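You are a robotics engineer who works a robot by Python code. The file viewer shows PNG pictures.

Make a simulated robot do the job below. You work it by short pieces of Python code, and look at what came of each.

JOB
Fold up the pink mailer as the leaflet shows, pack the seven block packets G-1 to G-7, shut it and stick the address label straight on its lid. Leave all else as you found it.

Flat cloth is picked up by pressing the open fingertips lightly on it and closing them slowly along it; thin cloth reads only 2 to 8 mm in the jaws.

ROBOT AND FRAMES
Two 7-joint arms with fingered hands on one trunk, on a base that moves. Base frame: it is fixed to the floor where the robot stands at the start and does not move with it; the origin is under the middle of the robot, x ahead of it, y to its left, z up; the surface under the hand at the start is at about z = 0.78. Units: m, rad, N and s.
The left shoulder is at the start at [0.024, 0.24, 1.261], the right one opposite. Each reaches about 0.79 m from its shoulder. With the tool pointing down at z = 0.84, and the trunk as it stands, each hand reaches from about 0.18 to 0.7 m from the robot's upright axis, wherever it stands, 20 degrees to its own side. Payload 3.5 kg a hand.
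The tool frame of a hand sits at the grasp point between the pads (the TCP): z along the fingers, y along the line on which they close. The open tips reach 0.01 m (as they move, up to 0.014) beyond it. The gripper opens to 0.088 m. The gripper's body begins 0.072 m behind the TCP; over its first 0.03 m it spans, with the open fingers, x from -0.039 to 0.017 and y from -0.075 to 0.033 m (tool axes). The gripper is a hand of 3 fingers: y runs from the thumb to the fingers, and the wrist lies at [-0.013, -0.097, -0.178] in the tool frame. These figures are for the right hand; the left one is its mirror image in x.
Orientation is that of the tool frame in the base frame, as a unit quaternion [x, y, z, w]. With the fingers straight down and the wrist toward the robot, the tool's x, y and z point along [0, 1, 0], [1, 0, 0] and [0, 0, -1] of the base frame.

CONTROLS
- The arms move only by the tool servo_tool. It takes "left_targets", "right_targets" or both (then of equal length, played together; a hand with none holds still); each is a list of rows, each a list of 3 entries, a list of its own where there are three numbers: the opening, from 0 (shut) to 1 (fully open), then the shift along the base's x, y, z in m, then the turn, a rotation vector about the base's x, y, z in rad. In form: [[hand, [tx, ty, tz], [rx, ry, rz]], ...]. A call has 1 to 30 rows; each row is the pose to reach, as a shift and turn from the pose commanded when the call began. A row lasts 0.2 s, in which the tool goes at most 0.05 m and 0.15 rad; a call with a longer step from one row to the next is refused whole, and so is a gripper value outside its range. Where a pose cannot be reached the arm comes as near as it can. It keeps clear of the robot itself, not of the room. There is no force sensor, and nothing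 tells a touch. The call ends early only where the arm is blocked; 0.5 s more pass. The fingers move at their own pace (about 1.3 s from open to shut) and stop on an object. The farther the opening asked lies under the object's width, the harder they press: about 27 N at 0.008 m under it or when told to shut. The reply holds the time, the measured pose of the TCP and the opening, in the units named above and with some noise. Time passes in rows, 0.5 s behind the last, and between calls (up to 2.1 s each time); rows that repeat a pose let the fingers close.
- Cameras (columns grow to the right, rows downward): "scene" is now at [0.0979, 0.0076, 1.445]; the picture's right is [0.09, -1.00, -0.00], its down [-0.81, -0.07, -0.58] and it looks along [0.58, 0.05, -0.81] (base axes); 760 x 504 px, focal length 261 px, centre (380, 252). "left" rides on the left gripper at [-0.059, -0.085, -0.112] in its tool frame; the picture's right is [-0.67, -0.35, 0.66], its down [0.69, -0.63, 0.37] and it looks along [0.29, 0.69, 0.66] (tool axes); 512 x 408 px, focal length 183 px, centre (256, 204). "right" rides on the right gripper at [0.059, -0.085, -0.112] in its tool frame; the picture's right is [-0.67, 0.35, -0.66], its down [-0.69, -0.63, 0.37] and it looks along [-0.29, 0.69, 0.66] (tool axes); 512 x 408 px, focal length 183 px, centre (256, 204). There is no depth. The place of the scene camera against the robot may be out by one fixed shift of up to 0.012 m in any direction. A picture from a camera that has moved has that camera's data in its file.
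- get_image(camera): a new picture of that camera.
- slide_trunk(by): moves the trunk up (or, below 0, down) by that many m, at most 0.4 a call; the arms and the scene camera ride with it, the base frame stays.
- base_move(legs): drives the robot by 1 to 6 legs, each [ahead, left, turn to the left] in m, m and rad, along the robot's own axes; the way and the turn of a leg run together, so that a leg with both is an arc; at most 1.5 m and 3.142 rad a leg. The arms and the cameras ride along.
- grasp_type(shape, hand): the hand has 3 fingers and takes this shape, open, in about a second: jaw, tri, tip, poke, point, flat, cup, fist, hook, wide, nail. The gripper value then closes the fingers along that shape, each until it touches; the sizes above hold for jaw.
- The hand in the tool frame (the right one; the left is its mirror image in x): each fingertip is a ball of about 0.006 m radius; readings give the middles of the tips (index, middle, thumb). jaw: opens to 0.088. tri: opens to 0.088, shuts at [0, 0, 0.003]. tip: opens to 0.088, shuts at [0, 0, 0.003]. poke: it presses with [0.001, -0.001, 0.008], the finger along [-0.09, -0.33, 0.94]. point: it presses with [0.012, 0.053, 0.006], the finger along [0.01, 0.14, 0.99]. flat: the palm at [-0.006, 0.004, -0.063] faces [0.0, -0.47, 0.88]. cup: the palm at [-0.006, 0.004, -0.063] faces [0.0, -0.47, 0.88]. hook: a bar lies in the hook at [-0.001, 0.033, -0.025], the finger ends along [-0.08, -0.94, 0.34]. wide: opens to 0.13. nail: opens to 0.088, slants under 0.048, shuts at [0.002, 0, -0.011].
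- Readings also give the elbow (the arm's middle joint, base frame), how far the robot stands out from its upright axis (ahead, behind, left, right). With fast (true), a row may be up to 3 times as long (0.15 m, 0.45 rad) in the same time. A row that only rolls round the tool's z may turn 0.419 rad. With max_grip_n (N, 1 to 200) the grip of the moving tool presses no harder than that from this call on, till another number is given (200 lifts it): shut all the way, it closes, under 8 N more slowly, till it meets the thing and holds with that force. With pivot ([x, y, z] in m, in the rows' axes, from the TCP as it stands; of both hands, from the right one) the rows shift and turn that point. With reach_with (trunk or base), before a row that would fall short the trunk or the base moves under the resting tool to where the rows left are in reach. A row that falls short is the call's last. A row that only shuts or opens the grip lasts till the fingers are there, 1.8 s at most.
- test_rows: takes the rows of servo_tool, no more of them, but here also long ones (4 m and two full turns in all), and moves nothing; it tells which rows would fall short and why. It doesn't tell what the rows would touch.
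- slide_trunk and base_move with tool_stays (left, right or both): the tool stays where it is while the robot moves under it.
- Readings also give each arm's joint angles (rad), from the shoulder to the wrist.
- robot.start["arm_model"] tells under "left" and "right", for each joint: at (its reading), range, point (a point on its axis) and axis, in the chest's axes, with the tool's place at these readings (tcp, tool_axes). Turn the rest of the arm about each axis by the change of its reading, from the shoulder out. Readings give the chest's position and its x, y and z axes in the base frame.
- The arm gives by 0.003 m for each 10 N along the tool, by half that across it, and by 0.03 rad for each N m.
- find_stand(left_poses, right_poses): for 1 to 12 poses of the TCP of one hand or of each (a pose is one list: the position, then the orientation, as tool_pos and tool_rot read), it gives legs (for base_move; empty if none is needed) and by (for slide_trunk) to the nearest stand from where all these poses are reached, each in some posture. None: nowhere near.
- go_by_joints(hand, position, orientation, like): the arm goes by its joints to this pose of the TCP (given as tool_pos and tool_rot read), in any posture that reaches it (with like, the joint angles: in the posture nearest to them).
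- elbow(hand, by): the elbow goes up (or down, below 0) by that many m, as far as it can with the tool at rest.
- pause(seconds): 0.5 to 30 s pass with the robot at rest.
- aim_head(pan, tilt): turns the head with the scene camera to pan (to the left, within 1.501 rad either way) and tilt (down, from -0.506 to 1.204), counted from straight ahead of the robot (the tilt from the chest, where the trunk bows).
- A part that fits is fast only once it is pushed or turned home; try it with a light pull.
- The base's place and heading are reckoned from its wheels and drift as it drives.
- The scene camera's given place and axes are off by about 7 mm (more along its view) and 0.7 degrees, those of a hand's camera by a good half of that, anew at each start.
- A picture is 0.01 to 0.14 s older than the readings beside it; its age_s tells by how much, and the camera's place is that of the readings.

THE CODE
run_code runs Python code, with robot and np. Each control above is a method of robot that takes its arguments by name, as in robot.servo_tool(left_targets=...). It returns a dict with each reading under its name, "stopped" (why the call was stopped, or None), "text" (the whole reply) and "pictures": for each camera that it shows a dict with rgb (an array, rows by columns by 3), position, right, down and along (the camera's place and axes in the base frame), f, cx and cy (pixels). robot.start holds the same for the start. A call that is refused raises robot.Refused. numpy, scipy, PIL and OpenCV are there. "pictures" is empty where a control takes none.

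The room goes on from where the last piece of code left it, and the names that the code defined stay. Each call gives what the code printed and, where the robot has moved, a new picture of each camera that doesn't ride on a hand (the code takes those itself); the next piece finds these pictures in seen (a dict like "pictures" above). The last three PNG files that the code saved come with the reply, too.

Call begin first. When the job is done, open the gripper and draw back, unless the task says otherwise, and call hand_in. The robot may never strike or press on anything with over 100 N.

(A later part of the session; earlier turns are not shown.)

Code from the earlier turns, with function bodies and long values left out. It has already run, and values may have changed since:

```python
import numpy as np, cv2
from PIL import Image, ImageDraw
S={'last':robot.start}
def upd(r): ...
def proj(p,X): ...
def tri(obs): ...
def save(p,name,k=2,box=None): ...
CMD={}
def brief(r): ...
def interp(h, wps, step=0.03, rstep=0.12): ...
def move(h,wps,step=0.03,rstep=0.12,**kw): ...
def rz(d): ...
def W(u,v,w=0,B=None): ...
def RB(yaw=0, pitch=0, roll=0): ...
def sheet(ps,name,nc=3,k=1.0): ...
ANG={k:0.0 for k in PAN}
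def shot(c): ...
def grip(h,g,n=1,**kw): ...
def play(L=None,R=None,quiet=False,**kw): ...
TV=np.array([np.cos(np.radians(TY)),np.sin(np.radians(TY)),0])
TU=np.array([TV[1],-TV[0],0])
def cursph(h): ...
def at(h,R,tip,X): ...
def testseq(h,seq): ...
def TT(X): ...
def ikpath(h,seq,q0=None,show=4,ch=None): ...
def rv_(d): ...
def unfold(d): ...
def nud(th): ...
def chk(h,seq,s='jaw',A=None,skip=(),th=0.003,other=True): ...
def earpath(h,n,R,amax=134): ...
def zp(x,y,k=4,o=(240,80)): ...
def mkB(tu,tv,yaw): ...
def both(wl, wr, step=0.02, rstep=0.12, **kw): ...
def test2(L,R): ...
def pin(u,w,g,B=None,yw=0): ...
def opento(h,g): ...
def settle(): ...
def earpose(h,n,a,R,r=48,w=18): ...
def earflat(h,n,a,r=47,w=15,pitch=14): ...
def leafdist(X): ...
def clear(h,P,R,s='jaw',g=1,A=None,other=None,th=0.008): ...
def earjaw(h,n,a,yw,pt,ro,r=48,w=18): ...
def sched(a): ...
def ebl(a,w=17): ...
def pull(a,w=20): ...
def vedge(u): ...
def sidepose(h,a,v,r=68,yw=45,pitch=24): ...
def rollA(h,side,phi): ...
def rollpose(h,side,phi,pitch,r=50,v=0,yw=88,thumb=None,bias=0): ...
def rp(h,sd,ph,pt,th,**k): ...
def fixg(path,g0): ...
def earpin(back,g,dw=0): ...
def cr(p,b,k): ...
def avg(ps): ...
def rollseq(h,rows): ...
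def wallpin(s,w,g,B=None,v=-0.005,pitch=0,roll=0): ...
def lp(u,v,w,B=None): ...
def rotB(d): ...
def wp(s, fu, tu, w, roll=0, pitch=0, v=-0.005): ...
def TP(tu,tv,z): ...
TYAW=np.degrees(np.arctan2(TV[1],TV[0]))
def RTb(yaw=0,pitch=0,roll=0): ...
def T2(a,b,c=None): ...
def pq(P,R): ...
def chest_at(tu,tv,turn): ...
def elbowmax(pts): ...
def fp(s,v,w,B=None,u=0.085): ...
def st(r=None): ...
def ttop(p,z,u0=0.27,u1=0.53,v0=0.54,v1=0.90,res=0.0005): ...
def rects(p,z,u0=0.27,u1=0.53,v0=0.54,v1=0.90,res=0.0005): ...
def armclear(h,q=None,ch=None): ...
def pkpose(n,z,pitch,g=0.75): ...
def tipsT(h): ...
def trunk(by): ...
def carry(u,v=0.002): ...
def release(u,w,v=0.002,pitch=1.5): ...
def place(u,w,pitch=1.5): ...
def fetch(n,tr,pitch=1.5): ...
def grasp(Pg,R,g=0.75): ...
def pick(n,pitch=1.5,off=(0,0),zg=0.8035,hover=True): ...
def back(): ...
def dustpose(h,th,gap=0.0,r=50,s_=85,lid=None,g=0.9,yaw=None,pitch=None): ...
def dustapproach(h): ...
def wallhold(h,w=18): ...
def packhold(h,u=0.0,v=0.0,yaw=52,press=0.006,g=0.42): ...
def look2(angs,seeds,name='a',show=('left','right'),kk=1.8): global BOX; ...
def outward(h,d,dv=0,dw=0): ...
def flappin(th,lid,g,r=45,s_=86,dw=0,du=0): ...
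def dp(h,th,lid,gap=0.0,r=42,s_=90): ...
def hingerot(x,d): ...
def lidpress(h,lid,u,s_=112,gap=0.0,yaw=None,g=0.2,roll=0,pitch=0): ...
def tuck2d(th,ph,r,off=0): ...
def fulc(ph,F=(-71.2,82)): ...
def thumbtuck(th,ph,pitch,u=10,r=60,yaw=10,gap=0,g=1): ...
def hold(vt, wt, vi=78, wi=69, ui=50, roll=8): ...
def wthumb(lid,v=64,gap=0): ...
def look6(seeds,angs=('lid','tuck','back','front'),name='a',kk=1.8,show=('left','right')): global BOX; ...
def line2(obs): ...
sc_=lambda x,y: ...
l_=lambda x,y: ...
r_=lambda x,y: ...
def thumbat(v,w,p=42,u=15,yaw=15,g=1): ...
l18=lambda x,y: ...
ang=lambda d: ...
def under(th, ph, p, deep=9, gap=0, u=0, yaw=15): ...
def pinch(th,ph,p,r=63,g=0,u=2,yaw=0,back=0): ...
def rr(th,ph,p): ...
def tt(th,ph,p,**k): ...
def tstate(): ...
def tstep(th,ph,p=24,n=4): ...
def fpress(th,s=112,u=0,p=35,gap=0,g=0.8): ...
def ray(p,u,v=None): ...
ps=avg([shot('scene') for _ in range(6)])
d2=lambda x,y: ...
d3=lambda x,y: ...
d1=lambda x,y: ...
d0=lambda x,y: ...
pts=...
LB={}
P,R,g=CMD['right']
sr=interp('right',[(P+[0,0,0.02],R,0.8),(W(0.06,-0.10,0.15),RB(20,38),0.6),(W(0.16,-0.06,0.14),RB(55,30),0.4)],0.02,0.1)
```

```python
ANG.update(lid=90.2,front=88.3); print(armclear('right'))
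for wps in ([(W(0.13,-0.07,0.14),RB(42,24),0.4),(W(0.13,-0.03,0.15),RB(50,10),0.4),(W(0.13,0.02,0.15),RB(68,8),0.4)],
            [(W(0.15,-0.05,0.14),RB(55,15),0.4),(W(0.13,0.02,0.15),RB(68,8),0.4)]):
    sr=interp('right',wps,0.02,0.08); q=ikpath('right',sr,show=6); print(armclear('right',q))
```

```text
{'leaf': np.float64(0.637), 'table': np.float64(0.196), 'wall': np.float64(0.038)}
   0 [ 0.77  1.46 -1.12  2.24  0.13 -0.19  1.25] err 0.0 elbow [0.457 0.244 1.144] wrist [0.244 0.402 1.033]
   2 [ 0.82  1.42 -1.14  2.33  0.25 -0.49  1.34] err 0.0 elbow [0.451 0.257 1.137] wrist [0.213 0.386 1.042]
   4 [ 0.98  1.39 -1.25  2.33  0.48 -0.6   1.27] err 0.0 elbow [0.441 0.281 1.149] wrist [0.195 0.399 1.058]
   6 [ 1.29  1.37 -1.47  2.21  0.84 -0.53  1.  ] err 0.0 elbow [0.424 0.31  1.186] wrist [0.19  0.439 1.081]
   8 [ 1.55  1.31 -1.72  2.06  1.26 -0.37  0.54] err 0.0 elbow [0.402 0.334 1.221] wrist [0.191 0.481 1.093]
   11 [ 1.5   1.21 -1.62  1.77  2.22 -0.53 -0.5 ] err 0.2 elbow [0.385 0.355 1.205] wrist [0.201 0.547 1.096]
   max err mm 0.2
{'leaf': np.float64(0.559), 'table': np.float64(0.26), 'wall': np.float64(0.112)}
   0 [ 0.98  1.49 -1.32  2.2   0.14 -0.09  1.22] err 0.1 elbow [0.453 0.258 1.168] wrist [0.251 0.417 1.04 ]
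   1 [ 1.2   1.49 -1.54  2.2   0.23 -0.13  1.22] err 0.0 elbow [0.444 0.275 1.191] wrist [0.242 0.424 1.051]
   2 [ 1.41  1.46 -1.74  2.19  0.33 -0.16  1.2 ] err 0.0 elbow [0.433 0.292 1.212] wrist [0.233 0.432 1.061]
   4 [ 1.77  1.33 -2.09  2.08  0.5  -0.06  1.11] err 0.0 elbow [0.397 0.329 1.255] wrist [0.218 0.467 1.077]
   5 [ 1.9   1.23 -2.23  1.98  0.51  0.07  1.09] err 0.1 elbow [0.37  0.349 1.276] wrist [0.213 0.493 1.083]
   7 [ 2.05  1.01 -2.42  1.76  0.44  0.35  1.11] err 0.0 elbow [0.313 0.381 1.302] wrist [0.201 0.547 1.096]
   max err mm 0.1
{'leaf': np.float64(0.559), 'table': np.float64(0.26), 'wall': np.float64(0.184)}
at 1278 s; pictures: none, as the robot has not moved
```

```python
sr=interp('right',[(W(0.13,-0.07,0.14),RB(42,24),0.4),(W(0.13,-0.03,0.15),RB(50,10),0.4),(W(0.13,0.02,0.15),RB(68,8),0.4)],0.02,0.08)
play(R=sr[:6],quiet=True); st(); print(armclear('right'))
play(R=sr[6:]); st(); print(armclear('right'))
# label frame
LH=-6.7; LF=(LB['FL']+LB['FR'])/2; LF[2]=0.8553
LV=rz(TYAW+LH).apply([1,0,0]); LU=rz(TYAW+LH).apply([0,-1,0])
for p_ in (50,55,60,63):
    R=RTb(LH,p_); P=at('left',R,(0,0,3),LF+0.011*LV); q=ikpath('left',[(P,R,0.3)],show=1); print(p_,armclear('left',q),clear('left',P,R,'jaw',0.3,th=0.03))
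```

```text
elbows [-0.37   0.251  0.898] [0.434 0.295 1.173] out [0.664, 0.241, 0.379, 0.567] chest [-0.061  0.078  1.168] qR [ 1.16  1.39 -1.38  2.28  0.64 -0.56  1.17]
{'leaf': np.float64(0.576), 'table': np.float64(0.236), 'wall': np.float64(0.064)}
t=1281.3 stop=None
  l pos=[0.7425 0.1466 0.8646] err(mm)=[ 0.2 -0.5 -0.4] rerr=[0.002 0.008 0.005] w=0.025
  r pos=[ 0.5601 -0.1869  0.9329] err(mm)=[ 0.4 -0.8 -0.4] rerr=[ 0.    -0.002 -0.001] w=0.033
   elbows [-0.37   0.251  0.898] [0.384 0.351 1.209] out [0.664, 0.241, 0.379, 0.527] chest [-0.06   0.078  1.168] qR [ 1.51  1.22 -1.62  1.79  2.21 -0.52 -0.49]
{'leaf': np.float64(0.559), 'table': np.float64(0.262), 'wall': np.float64(0.111)}
   0 [ 0.58  0.45 -0.45  1.3  -0.8  -0.35  1.58] err 0.0 elbow [-0.403  0.282  0.929] wrist [-0.301  0.549  0.897]
   max err mm 0.0
50 {'leaf': np.float64(0.04), 'table': np.float64(0.061), 'wall': np.float64(0.798)} {}
   0 [ 0.55  0.36 -0.35  1.25 -1.34 -0.27  1.96] err 0.1 elbow [-0.383  0.273  0.916] wrist [-0.301  0.546  0.88 ]
   max err mm 0.1
55 {'leaf': np.float64(0.042), 'table': np.float64(0.044), 'wall': np.float64(0.798)} {}
   0 [ 0.57  0.41 -0.46  1.18 -1.66 -0.42  2.43] err 0.2 elbow [-0.392  0.279  0.923] wrist [-0.302  0.545  0.862]
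   max err mm 0.2
60 {'leaf': np.float64(0.039), 'table': np.float64(0.026), 'wall': np.float64(0.798)} {'table:wrist': 22}
   0 [ 0.59  0.43 -0.53  1.14 -1.72 -0.53  2.6 ] err 0.0 elbow [-0.395  0.284  0.928] wrist [-0.302  0.545  0.851]
   max err mm 0.0
63 {'leaf': np.float64(0.036), 'table': np.float64(0.015), 'wall': np.float64(0.797)} {'table:camera': 30, 'table:wrist': 11}
at 1281 s; pictures: scene
```

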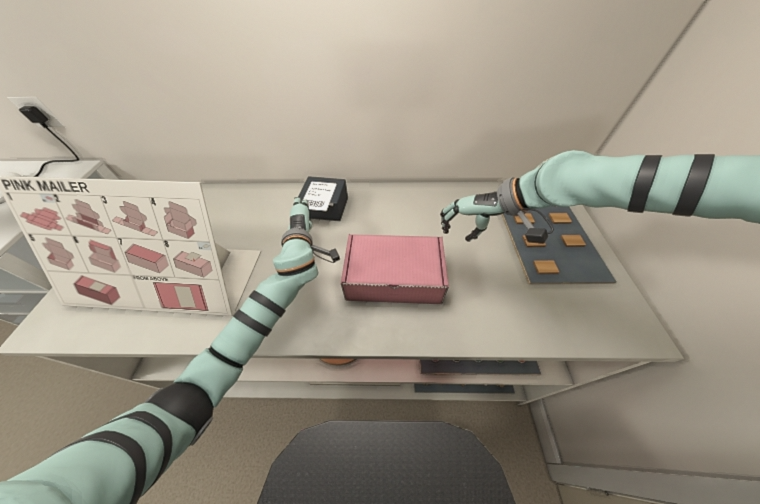

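```python
def lab(bite,dz=0,p=59,g=0.35,du=0):
    R=RTb(LH,p); return at('left',R,(-1,0,3),LF+bite/1000*LV+du/1000*LU+[0,0,dz/1000]),R,g
sl=interp('left',[lab(-25,3),lab(-5,1)],0.015,0.06); q=ikpath('left',sl+[lab(14)],show=5); print(armclear('left',q))
if testseq('left',sl+[lab(14)]):
    play(L=sl[:4],quiet=True); print(armclear('left'),np.round(S['last']['left_joint angles'],2))
    play(L=sl[4:]); print(armclear('left'),np.round(S['last']['left_joint angles'],2))
    def labdraw(p,k,box=None):
        im=Image.fromarray(p['rgb']).resize((int(p['rgb'].shape[1]*k),int(p['rgb'].shape[0]*k)),Image.LANCZOS); d=ImageDraw.Draw(im)
        uv=proj(p,np.array([LB[x] for x in ('FL','FR','BR','BL','FL')]))*k; d.line([tuple(x) for x in uv],fill=(255,0,0))
        return np.array(im if box is None else im.crop([int(b*k) for b in box]))
    p=shot('left'); sheet([labdraw(p,5,(170,110,420,330))],'a',1); save(shot('right'),'b',2)
```

```text
0 [ 0.47  0.34 -0.42  1.51 -0.69 -0.78  1.54] err 0.0 elbow [-0.379  0.249  0.902] wrist [-0.255  0.508  0.906]
   2 [ 0.46  0.39 -0.43  1.48 -0.83 -0.65  1.64] err 0.0 elbow [-0.393  0.246  0.905] wrist [-0.271  0.506  0.893]
   4 [ 0.45  0.42 -0.44  1.44 -1.06 -0.5   1.82] err 0.1 elbow [-0.401  0.243  0.907] wrist [-0.288  0.506  0.881]
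   6 [ 0.45  0.45 -0.45  1.39 -1.42 -0.41  2.16] err 0.1 elbow [-0.409  0.245  0.911] wrist [-0.305  0.509  0.869]
   9 [ 0.59  0.43 -0.5   1.18 -1.55 -0.44  2.37] err 0.1 elbow [-0.396  0.284  0.928] wrist [-0.3    0.548  0.865]
   max err mm 0.1
{'leaf': np.float64(0.038), 'table': np.float64(0.029), 'wall': np.float64(0.797)}
test left : every row is in reach
{'leaf': np.float64(0.075), 'table': np.float64(0.051), 'wall': np.float64(0.794)} [ 0.45  0.4  -0.43  1.48 -0.9  -0.59  1.69]
t=1283.7 stop=None
  l pos=[0.7647 0.1344 0.8584] err(mm)=[ 0.9 -0.2  0.6] rerr=[-0.002  0.     0.005] w=0.0287
  r pos=[ 0.561  -0.1865  0.9327] err(mm)=[ 1.3 -0.4 -0.6] rerr=[ 0.    -0.001 -0.003] w=0.033
{'leaf': np.float64(0.044), 'table': np.float64(0.033), 'wall': np.float64(0.798)} [ 0.52  0.43 -0.46  1.3  -1.46 -0.41  2.22]
at 1284 s; pictures: scene, a.png, b.png
```

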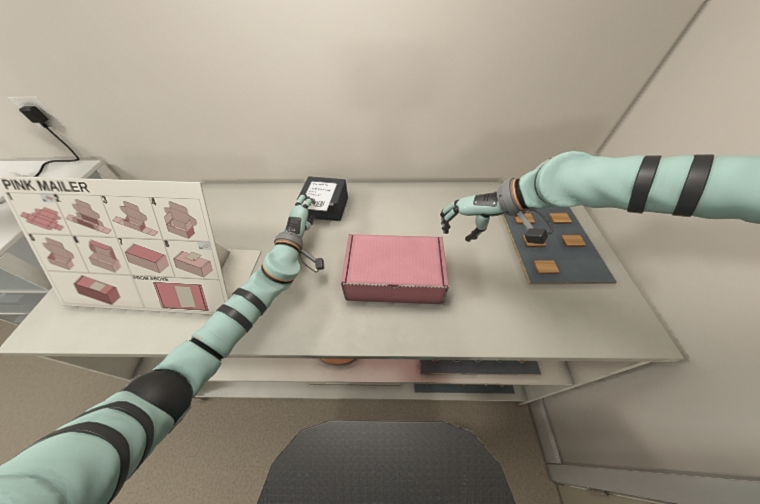

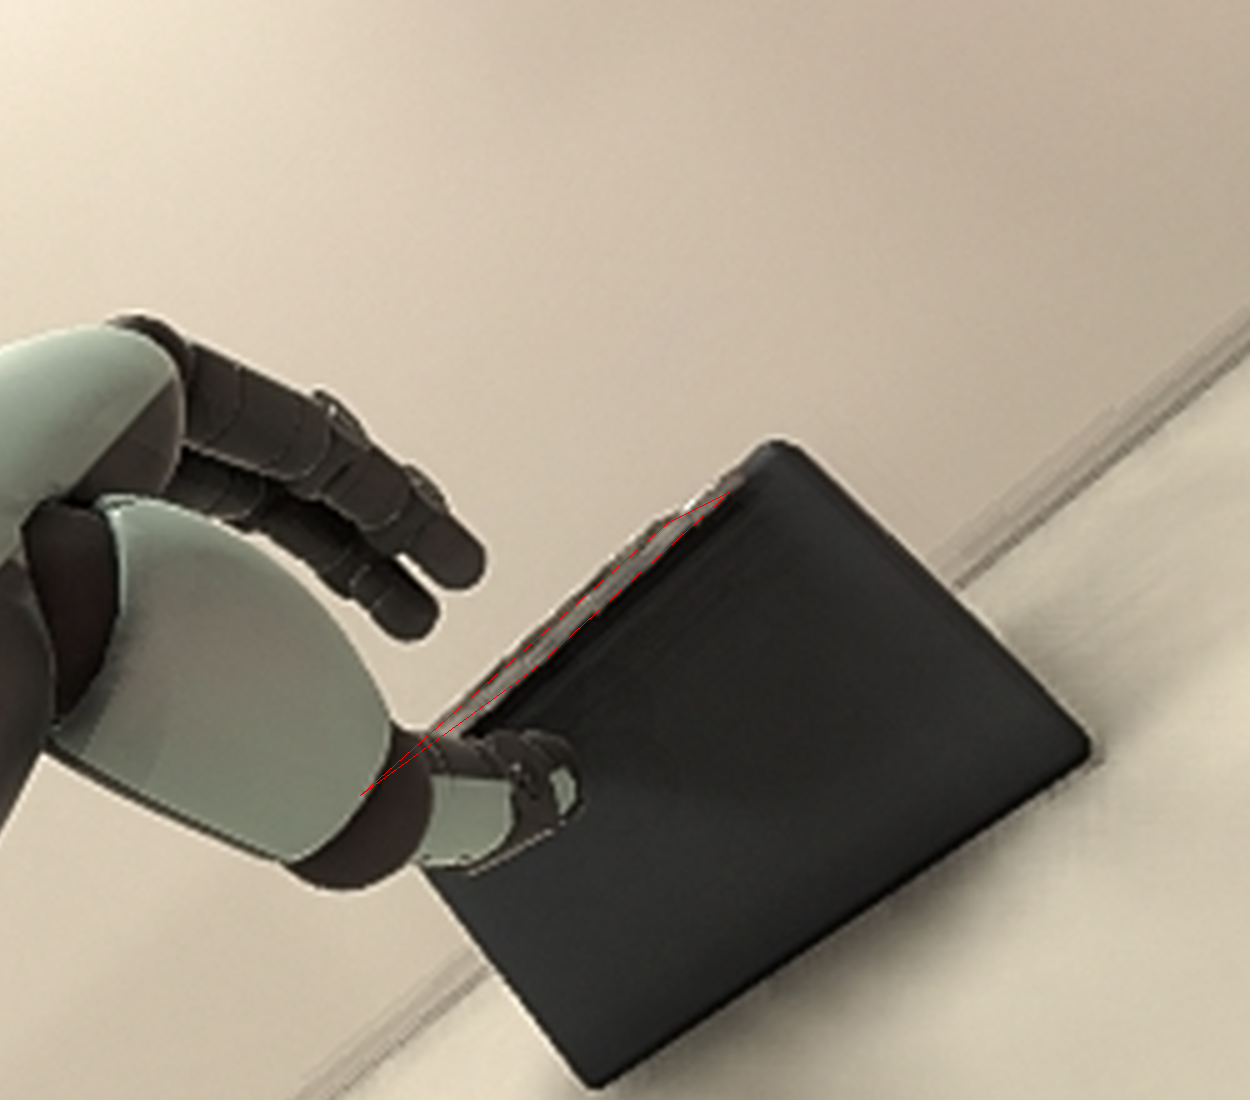

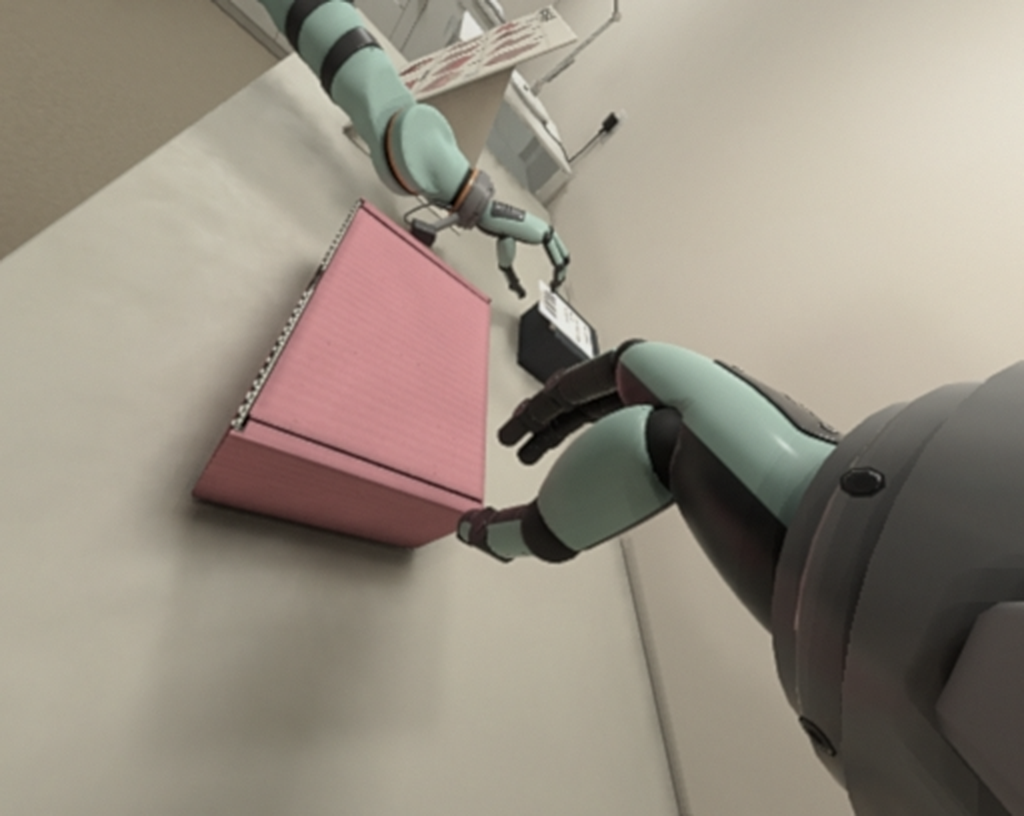

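```python
move('left',[lab(5,2),lab(14,3)],0.006,0.05,quiet=True); print(armclear('left'))
r=grip('left',0.14,2,max_grip_n=6); print(brief(r),r['left_fingertips'])
p=shot('left'); a=labdraw(p,4,(170,110,420,330))
r=grip('left',0.0,3,max_grip_n=6); print(brief(r),r['left_fingertips'])
p=shot('left'); b=labdraw(p,4,(170,110,420,330)); sheet([a,b],'a',2)
sheet([cr(shot('right'),(210,80,330,200),8),cr(shot('scene'),(270,160,370,260),9.6)],'b',2)
```

```text
{'leaf': np.float64(0.04), 'table': np.float64(0.035), 'wall': np.float64(0.798)}
t=1286.4 stop=None
  l pos=[0.7814 0.1287 0.8611] err(mm)=[-0.6 -0.4  1.3] rerr=[-0.002  0.     0.005] w=0.0101
  r pos=[ 0.5609 -0.1865  0.9327] err(mm)=[ 1.2 -0.4 -0.6] rerr=[ 0.    -0.001 -0.003] w=0.033 [[-0.0051, 0.0123, 0.0043], [0.0088, 0.0118, 0.0023], [-0.0001, -0.0131, 0.0031]]
t=1287.7 stop=None
  l pos=[0.7813 0.1287 0.8616] err(mm)=[-0.7 -0.4  1.8] rerr=[-0.001 -0.001  0.006] w=0.0006
  r pos=[ 0.5608 -0.1865  0.9327] err(mm)=[ 1.1 -0.4 -0.6] rerr=[ 0.    -0.001 -0.003] w=0.033 [[-0.0053, 0.0054, 0.0042], [0.01, 0.0052, 0.0029], [-0.0001, -0.0054, 0.0016]]
at 1288 s; pictures: scene, a.png, b.png
```

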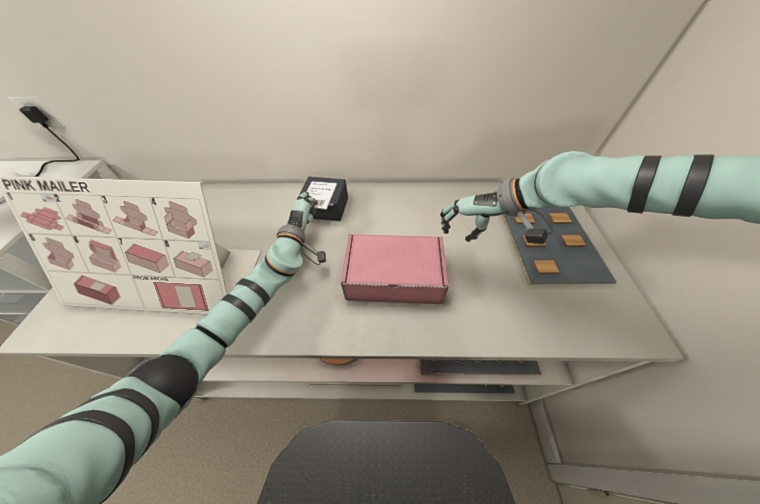

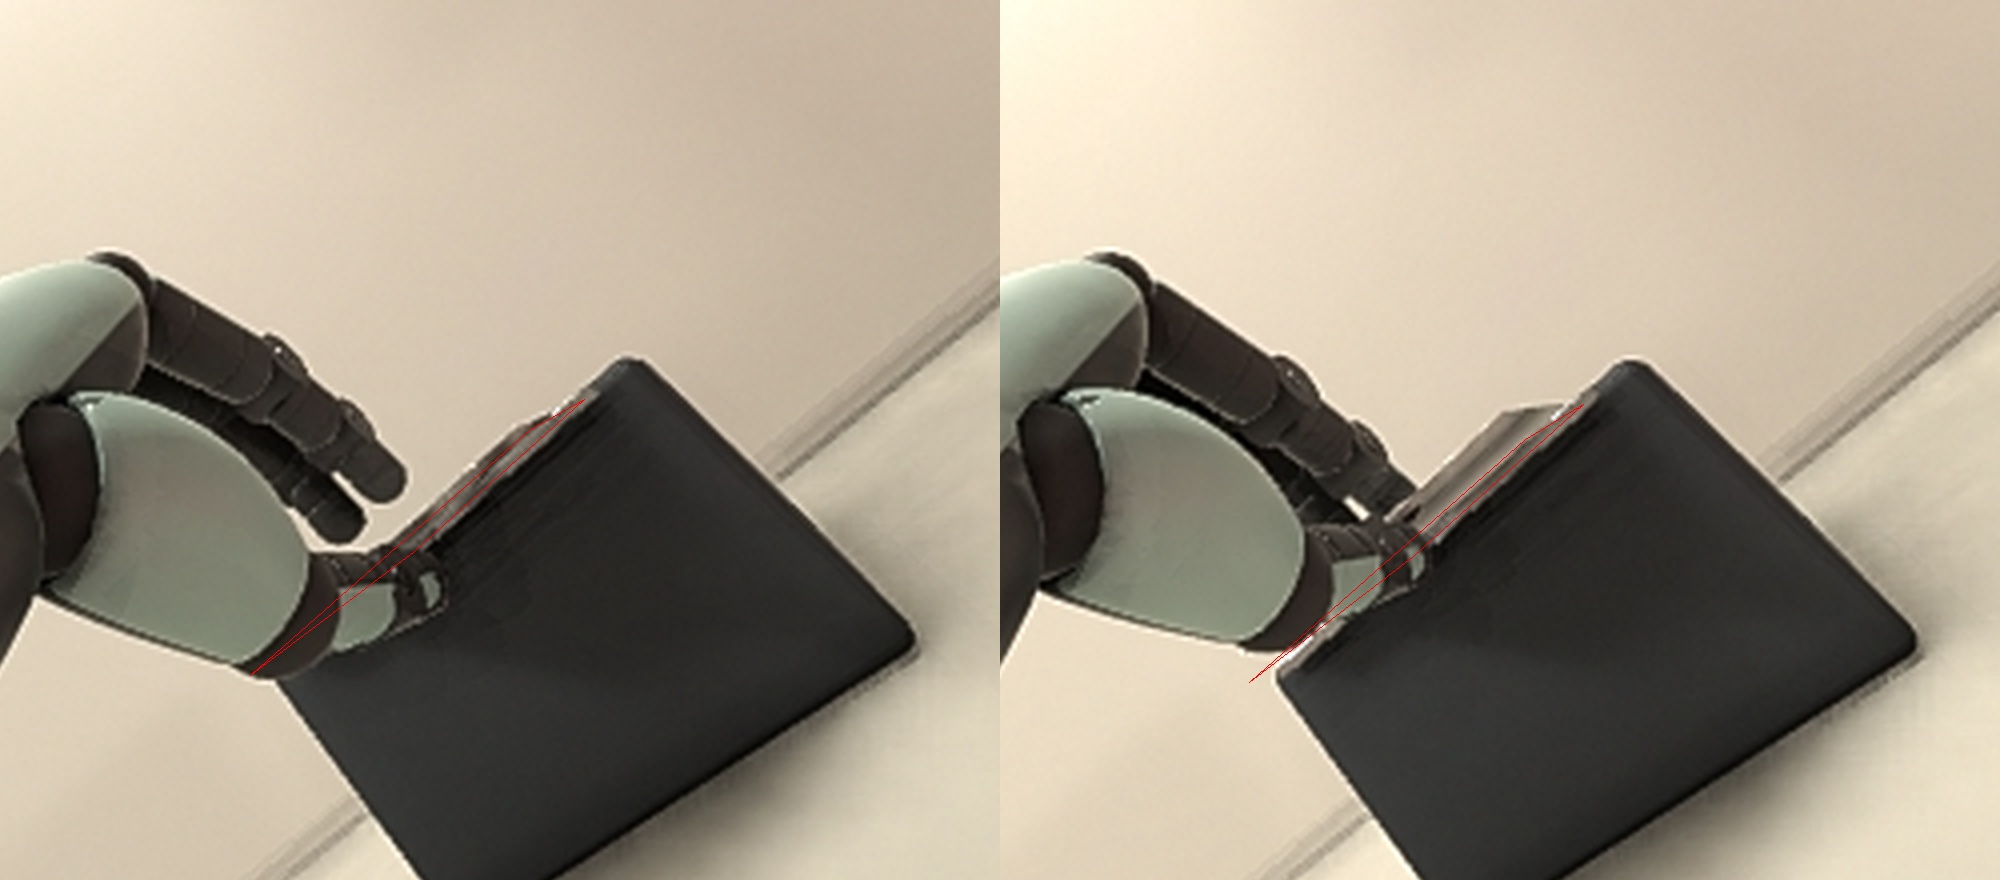

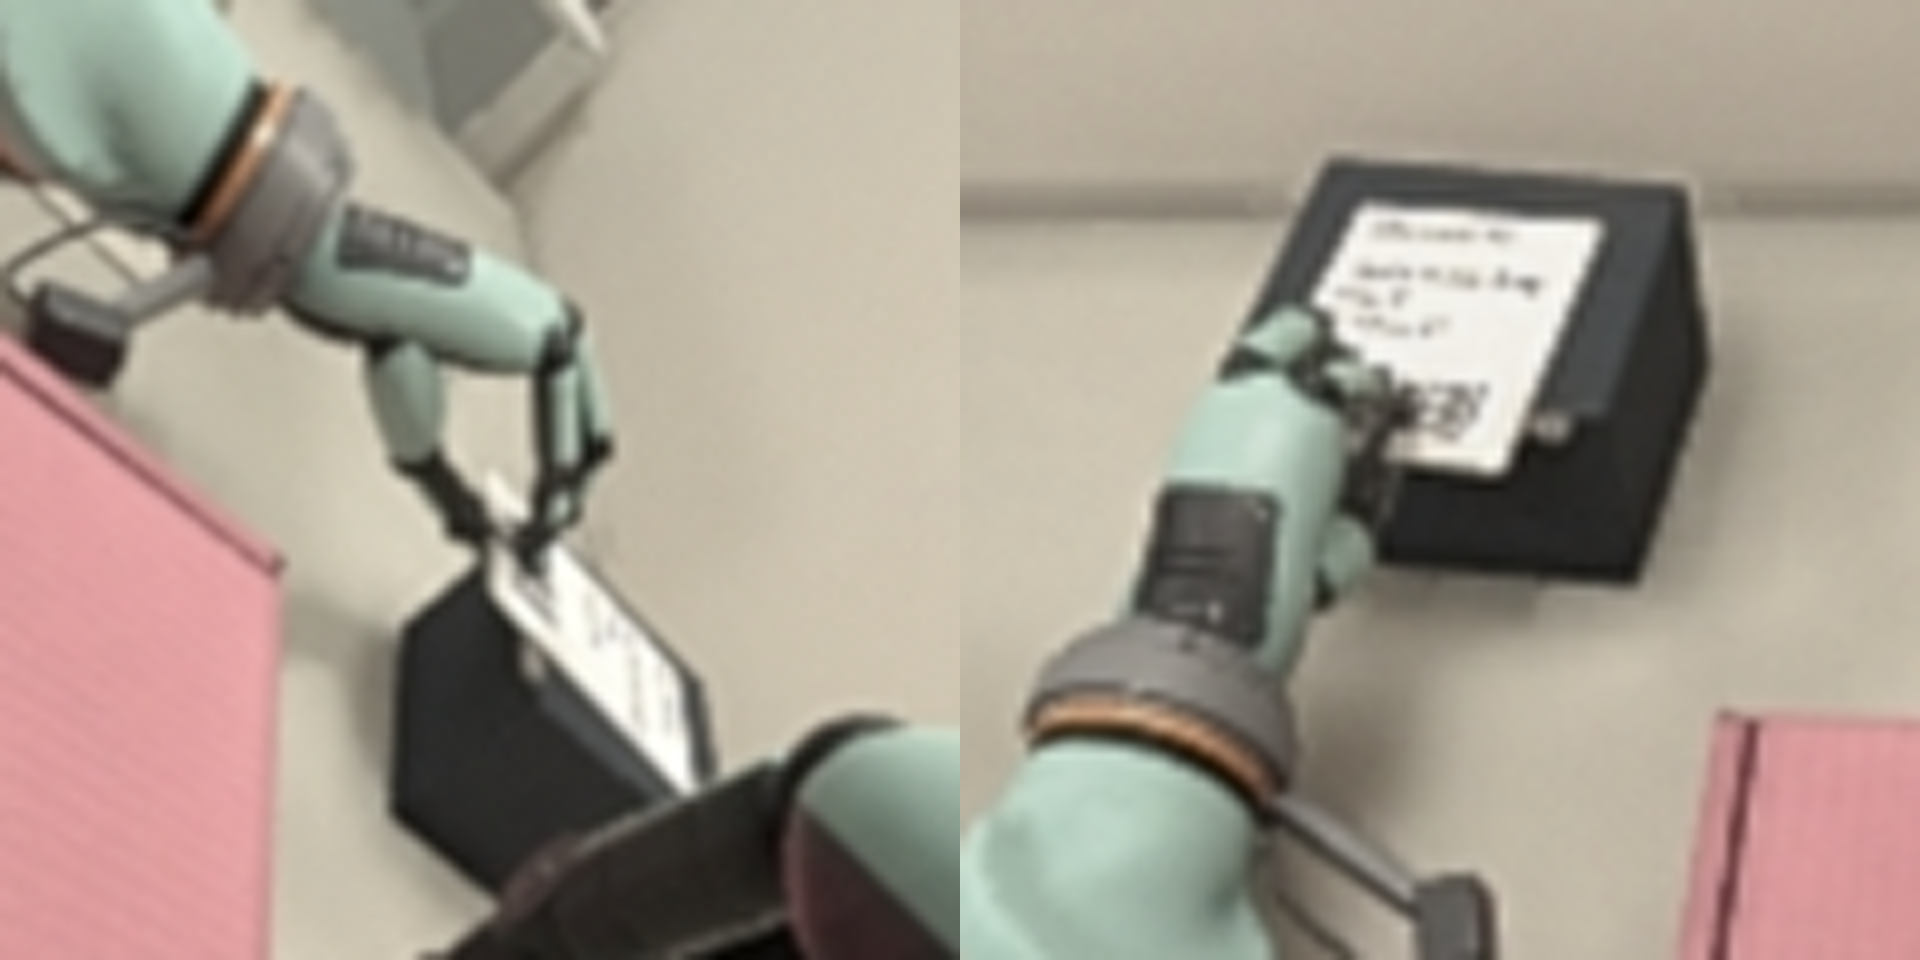

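```python
def peel(x,al=35): a=np.radians(al); return lab(14+x*(1-np.cos(a)),3+x*np.sin(a),g=0)
move('left',[peel(x) for x in (10,20,30,40)],0.004,0.05,max_grip_n=8); print(S['last']['left_fingertips'],armclear('left'))
def lablook():
    p=shot('left'); sheet([labdraw(p,4,(170,110,420,330))],'a',1)
    sheet([cr(shot('right'),(210,80,330,200),8),cr(shot('scene'),(270,150,370,250),9.6)],'b',2)
lablook()
```

```text
t=1289.7 stop=None
  l pos=[0.7888 0.1256 0.8835] err(mm)=[-0.1 -1.4  0.7] rerr=[-0.002  0.     0.005] w=0.0006
  r pos=[ 0.5609 -0.1866  0.9327] err(mm)=[ 1.2 -0.5 -0.6] rerr=[ 0.    -0.001 -0.003] w=0.033
[[-0.0049, 0.0045, 0.003], [0.0093, 0.005, 0.002], [-0.0009, -0.0047, 0.0015]] {'leaf': np.float64(0.042), 'table': np.float64(0.057), 'wall': np.float64(0.798)}
at 1290 s; pictures: scene, a.png, b.png
```

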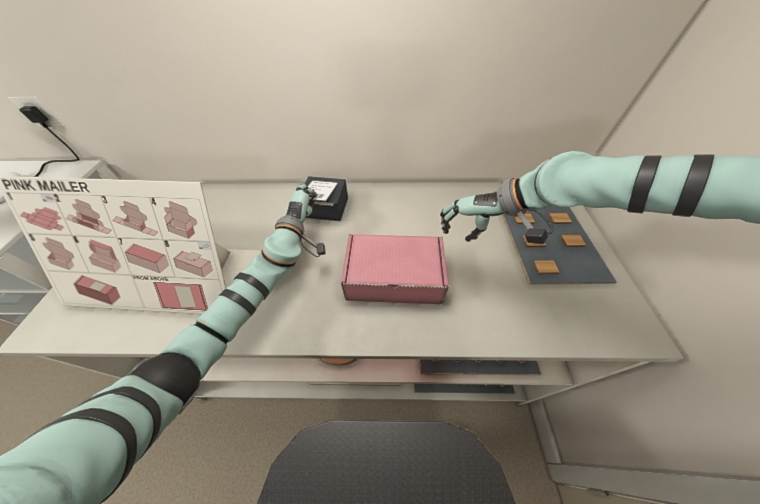

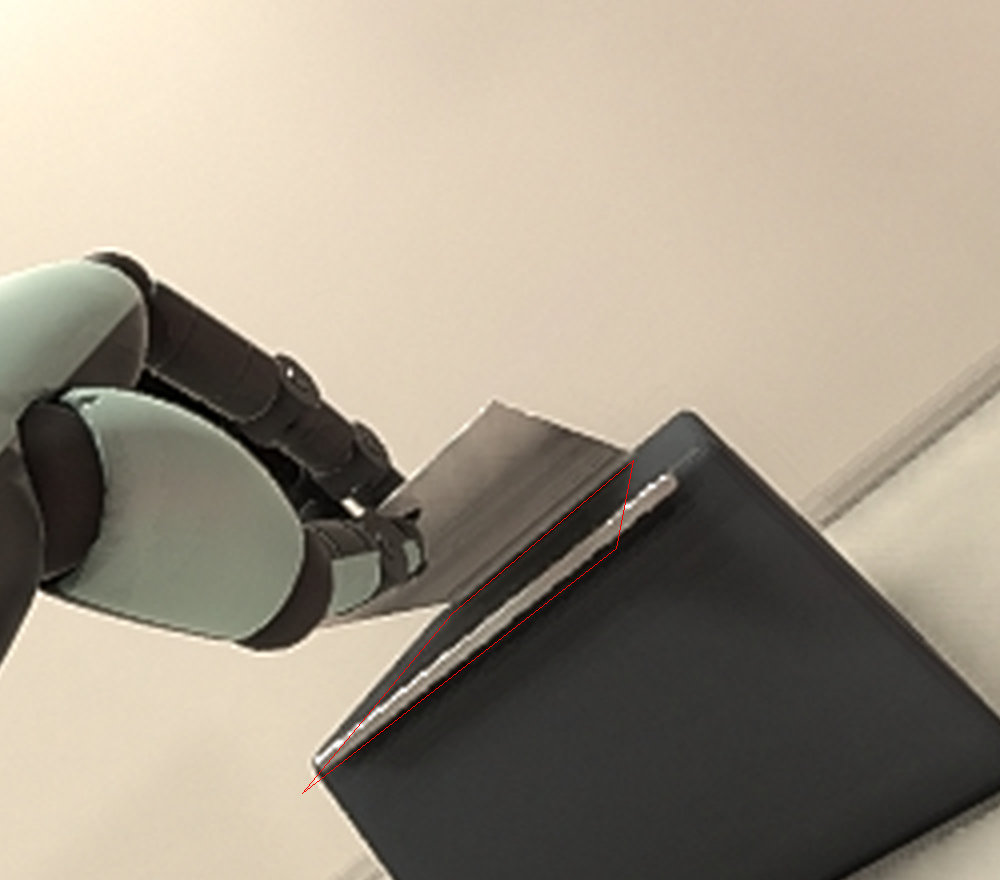

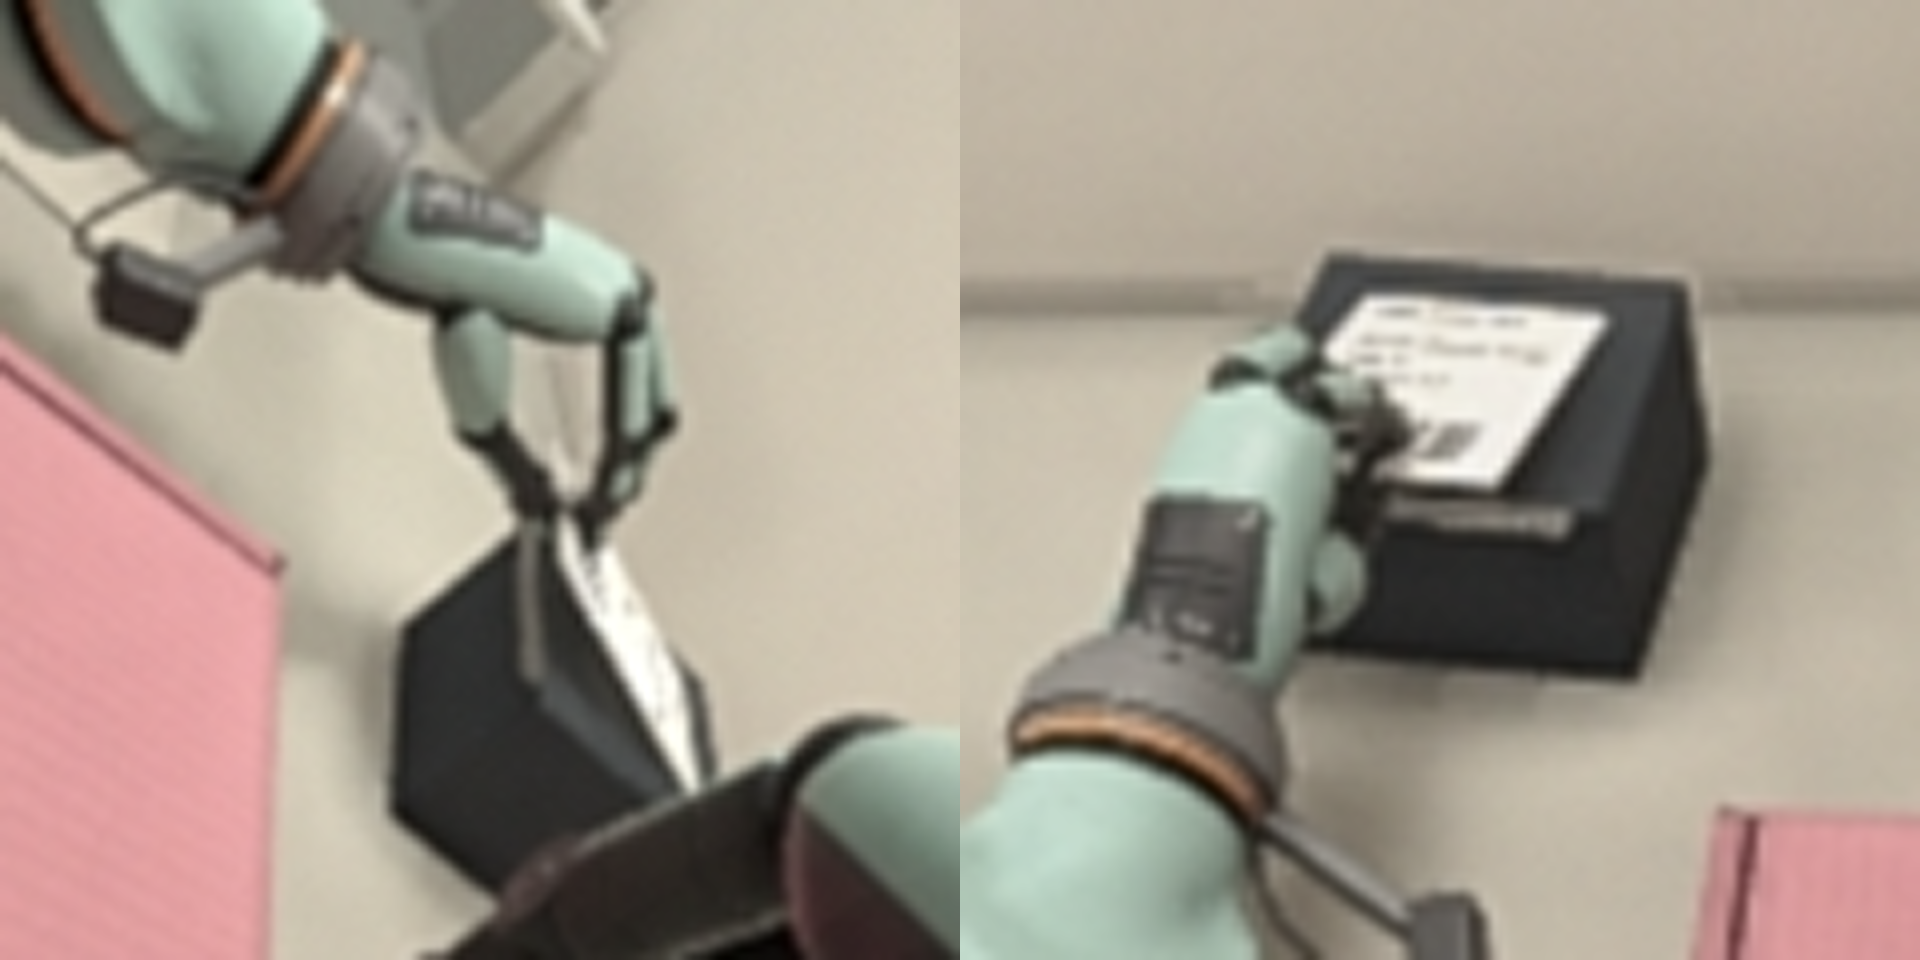

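```python
move('left',[lab(24,45,g=0),lab(26,65,g=0),lab(24,90,g=0,p=62)],0.006,0.05); print(S['last']['left_fingertips'],armclear('left'),np.round(S['last']['left_joint angles'],2))
p=shot('left'); sheet([cr(p,(170,110,420,330),4)],'a',1)
sheet([cr(shot('right'),(220,60,360,200),7),cr(shot('scene'),(260,140,370,250),8.9)],'b',2)
```

```text
t=1292.6 stop=None
  l pos=[0.7912 0.1265 0.9482] err(mm)=[-0.3  0.3  1.5] rerr=[0.002 0.004 0.004] w=0.0008
  r pos=[ 0.5609 -0.1865  0.9327] err(mm)=[ 1.2 -0.4 -0.6] rerr=[ 0.    -0.001 -0.003] w=0.033
[[-0.0049, 0.0045, 0.003], [0.0084, 0.0043, 0.002], [-0.0008, -0.0039, 0.0023]] {'leaf': np.float64(0.048), 'table': np.float64(0.09), 'wall': np.float64(0.798)} [ 0.61  0.47 -0.41  1.42 -0.98 -0.39  1.75]
at 1293 s; pictures: scene, a.png, b.png
```

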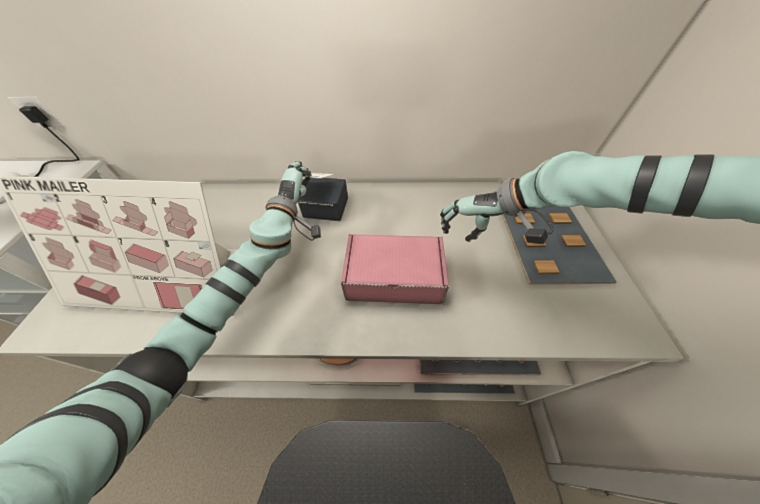

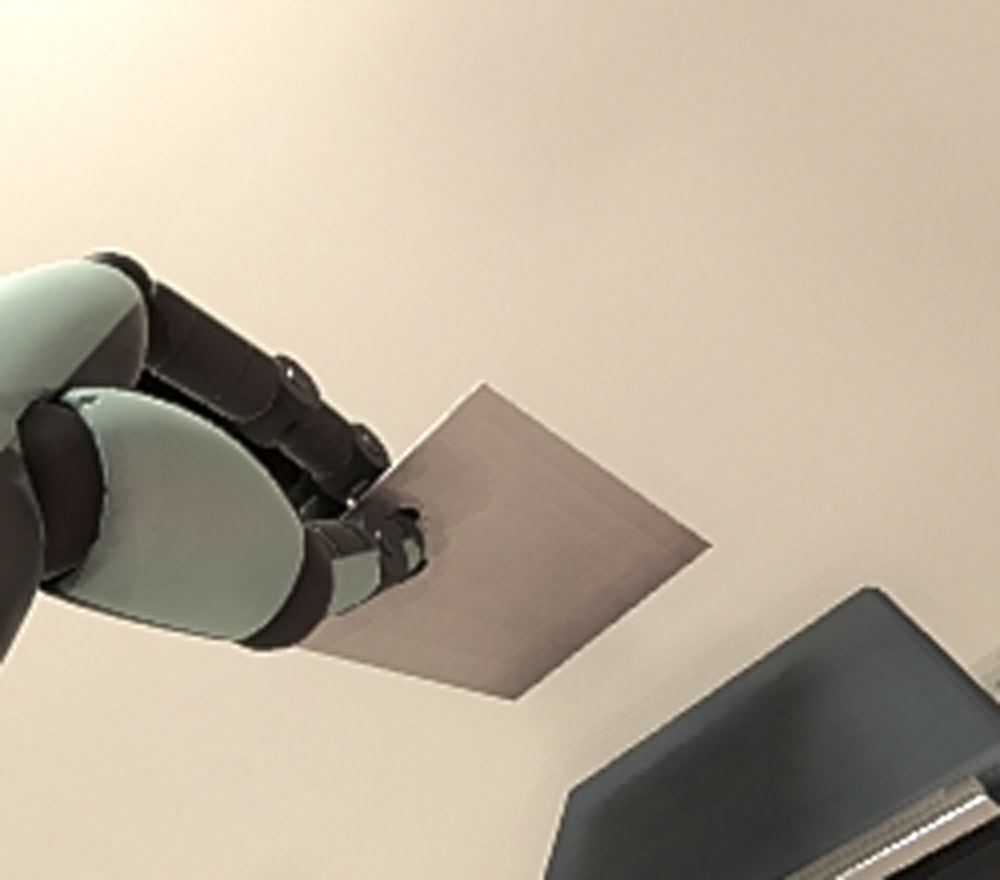

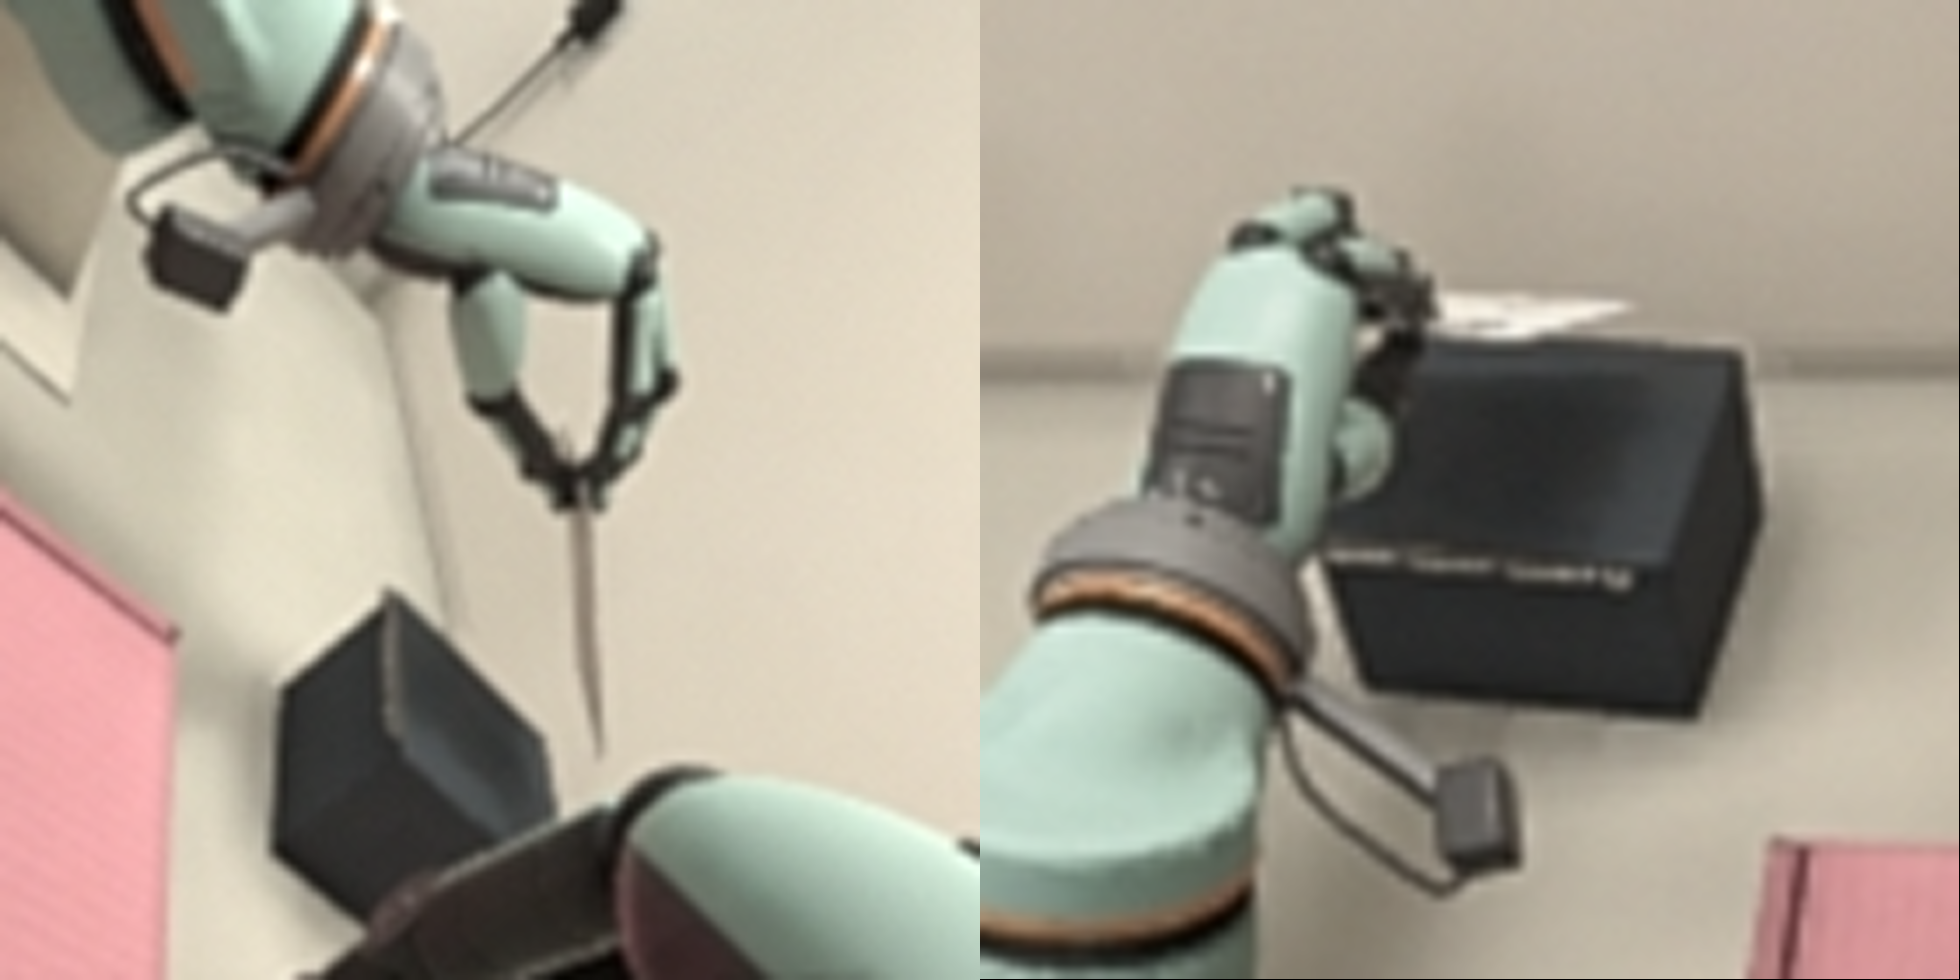

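```python
def lpos(u,v,w,p=68,yaw=0,roll=0):
    R=RB(yaw,p,roll); return at('left',R,(-1,0,3),W(u/1000,v/1000,w/1000)),R,0
wps=[(TP(-0.235,0.64,0.96),RTb(-8,64),0),(TP(-0.13,0.555,0.96),RTb(-6,66),0),lpos(20,-42,150)]
sl=interp('left',wps,0.02,0.06); print(chk('left',sl,th=0.025)); q=ikpath('left',sl+[lpos(20,-45,100)],show=8); print(armclear('left',q))
ok=testseq('left',sl+[lpos(20,-45,125),lpos(20,-45,100)])
P,R,g=lpos(20,-45,98); print(clear('left',P,R,'jaw',0,None,cursph('right'),0.04))
```

```text
{}
   0 [ 0.57  0.48 -0.41  1.48 -0.97 -0.41  1.74] err 0.0 elbow [-0.413  0.279  0.932] wrist [-0.296  0.541  0.946]
   2 [ 0.49  0.51 -0.44  1.64 -0.88 -0.49  1.68] err 0.0 elbow [-0.425  0.255  0.924] wrist [-0.289  0.508  0.947]
   5 [ 0.37  0.53 -0.46  1.84 -0.83 -0.57  1.62] err 0.0 elbow [-0.436  0.22   0.913] wrist [-0.279  0.458  0.95 ]
   8 [ 0.3   0.47 -0.52  1.97 -0.85 -0.68  1.57] err 0.0 elbow [-0.421  0.197  0.898] wrist [-0.244  0.417  0.949]
   11 [ 0.24  0.36 -0.62  2.04 -0.93 -0.78  1.53] err 0.0 elbow [-0.389  0.178  0.881] wrist [-0.196  0.38   0.946]
   14 [ 0.2   0.24 -0.73  2.02 -1.08 -0.86  1.54] err 0.0 elbow [-0.351  0.163  0.869] wrist [-0.144  0.35   0.938]
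   17 [ 0.2   0.09 -0.83  1.89 -1.26 -0.96  1.64] err 0.0 elbow [-0.305  0.158  0.865] wrist [-0.084  0.333  0.922]
   20 [ 0.2   0.01 -0.92  1.62 -1.48 -1.09  1.95] err 0.1 elbow [-0.279  0.153  0.865] wrist [-0.044  0.318  0.861]
   max err mm 0.1
{'leaf': np.float64(0.279), 'table': np.float64(0.039), 'wall': np.float64(0.561)}
test left : every row is in reach
{'front:index': 32, 'front:index_tip': 30, 'front:middle': 39, 'front:middle_tip': 31, 'front:thumb': 3, 'front:thumb_tip': 10, 'lid:index': 26, 'lid:index_tip': 15, 'lid:middle': 31, 'lid:middle_tip': 15, 'lid:thumb': 1, 'lid:thumb_tip': 2, 'tuck:index': 29, 'tuck:index_tip': 26, 'tuck:middle': 36, 'tuck:middle_tip': 26, 'tuck:thumb': 2, 'tuck:thumb_tip': 5, 'table:wrist': 35}
at 1293 s; pictures: scene
```

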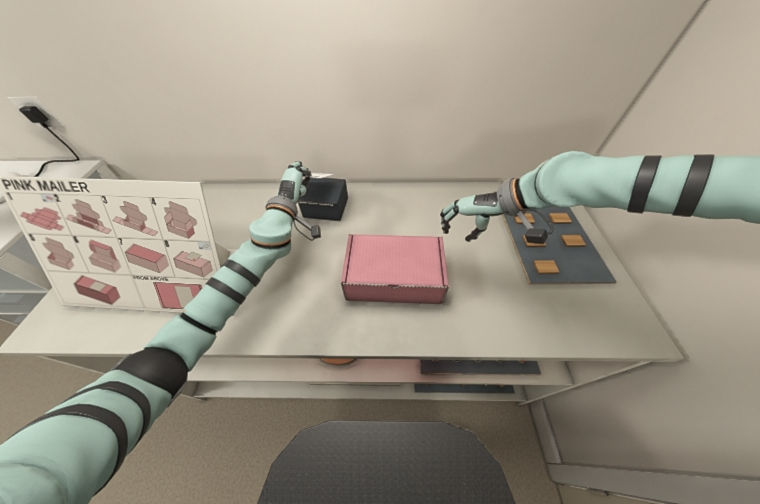

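```python
play(L=sl); st(); print(S['last']['left_fingertips'])
ps={c:avg([shot(c) for _ in range(3)]) for c in ('scene','left','right')}; S['ps']=ps
save(ps['left'],'a',2.5); save(ps['right'],'b',2.5); sheet([cr(ps['scene'],(320,200,480,330),7)],'c',1)
```

```text
t=1297.3 stop=None
  l pos=[ 0.5187 -0.0671  0.9339] err(mm)=[ 0.2 -0.9 -0.5] rerr=[-0.003  0.005 -0.003] w=0.0004
  r pos=[ 0.5608 -0.1868  0.9326] err(mm)=[ 1.1 -0.7 -0.7] rerr=[ 0.    -0.001 -0.003] w=0.033
   elbows [-0.275  0.157  0.864] [0.386 0.353 1.207] out [0.549, 0.241, 0.303, 0.527] chest [-0.059  0.077  1.167] qR [ 1.51  1.22 -1.62  1.78  2.21 -0.52 -0.48]
[[-0.0049, 0.0045, 0.003], [0.0084, 0.0043, 0.002], [-0.0008, -0.0039, 0.0023]]
at 1297 s; pictures: scene, a.png, b.png, c.png
```

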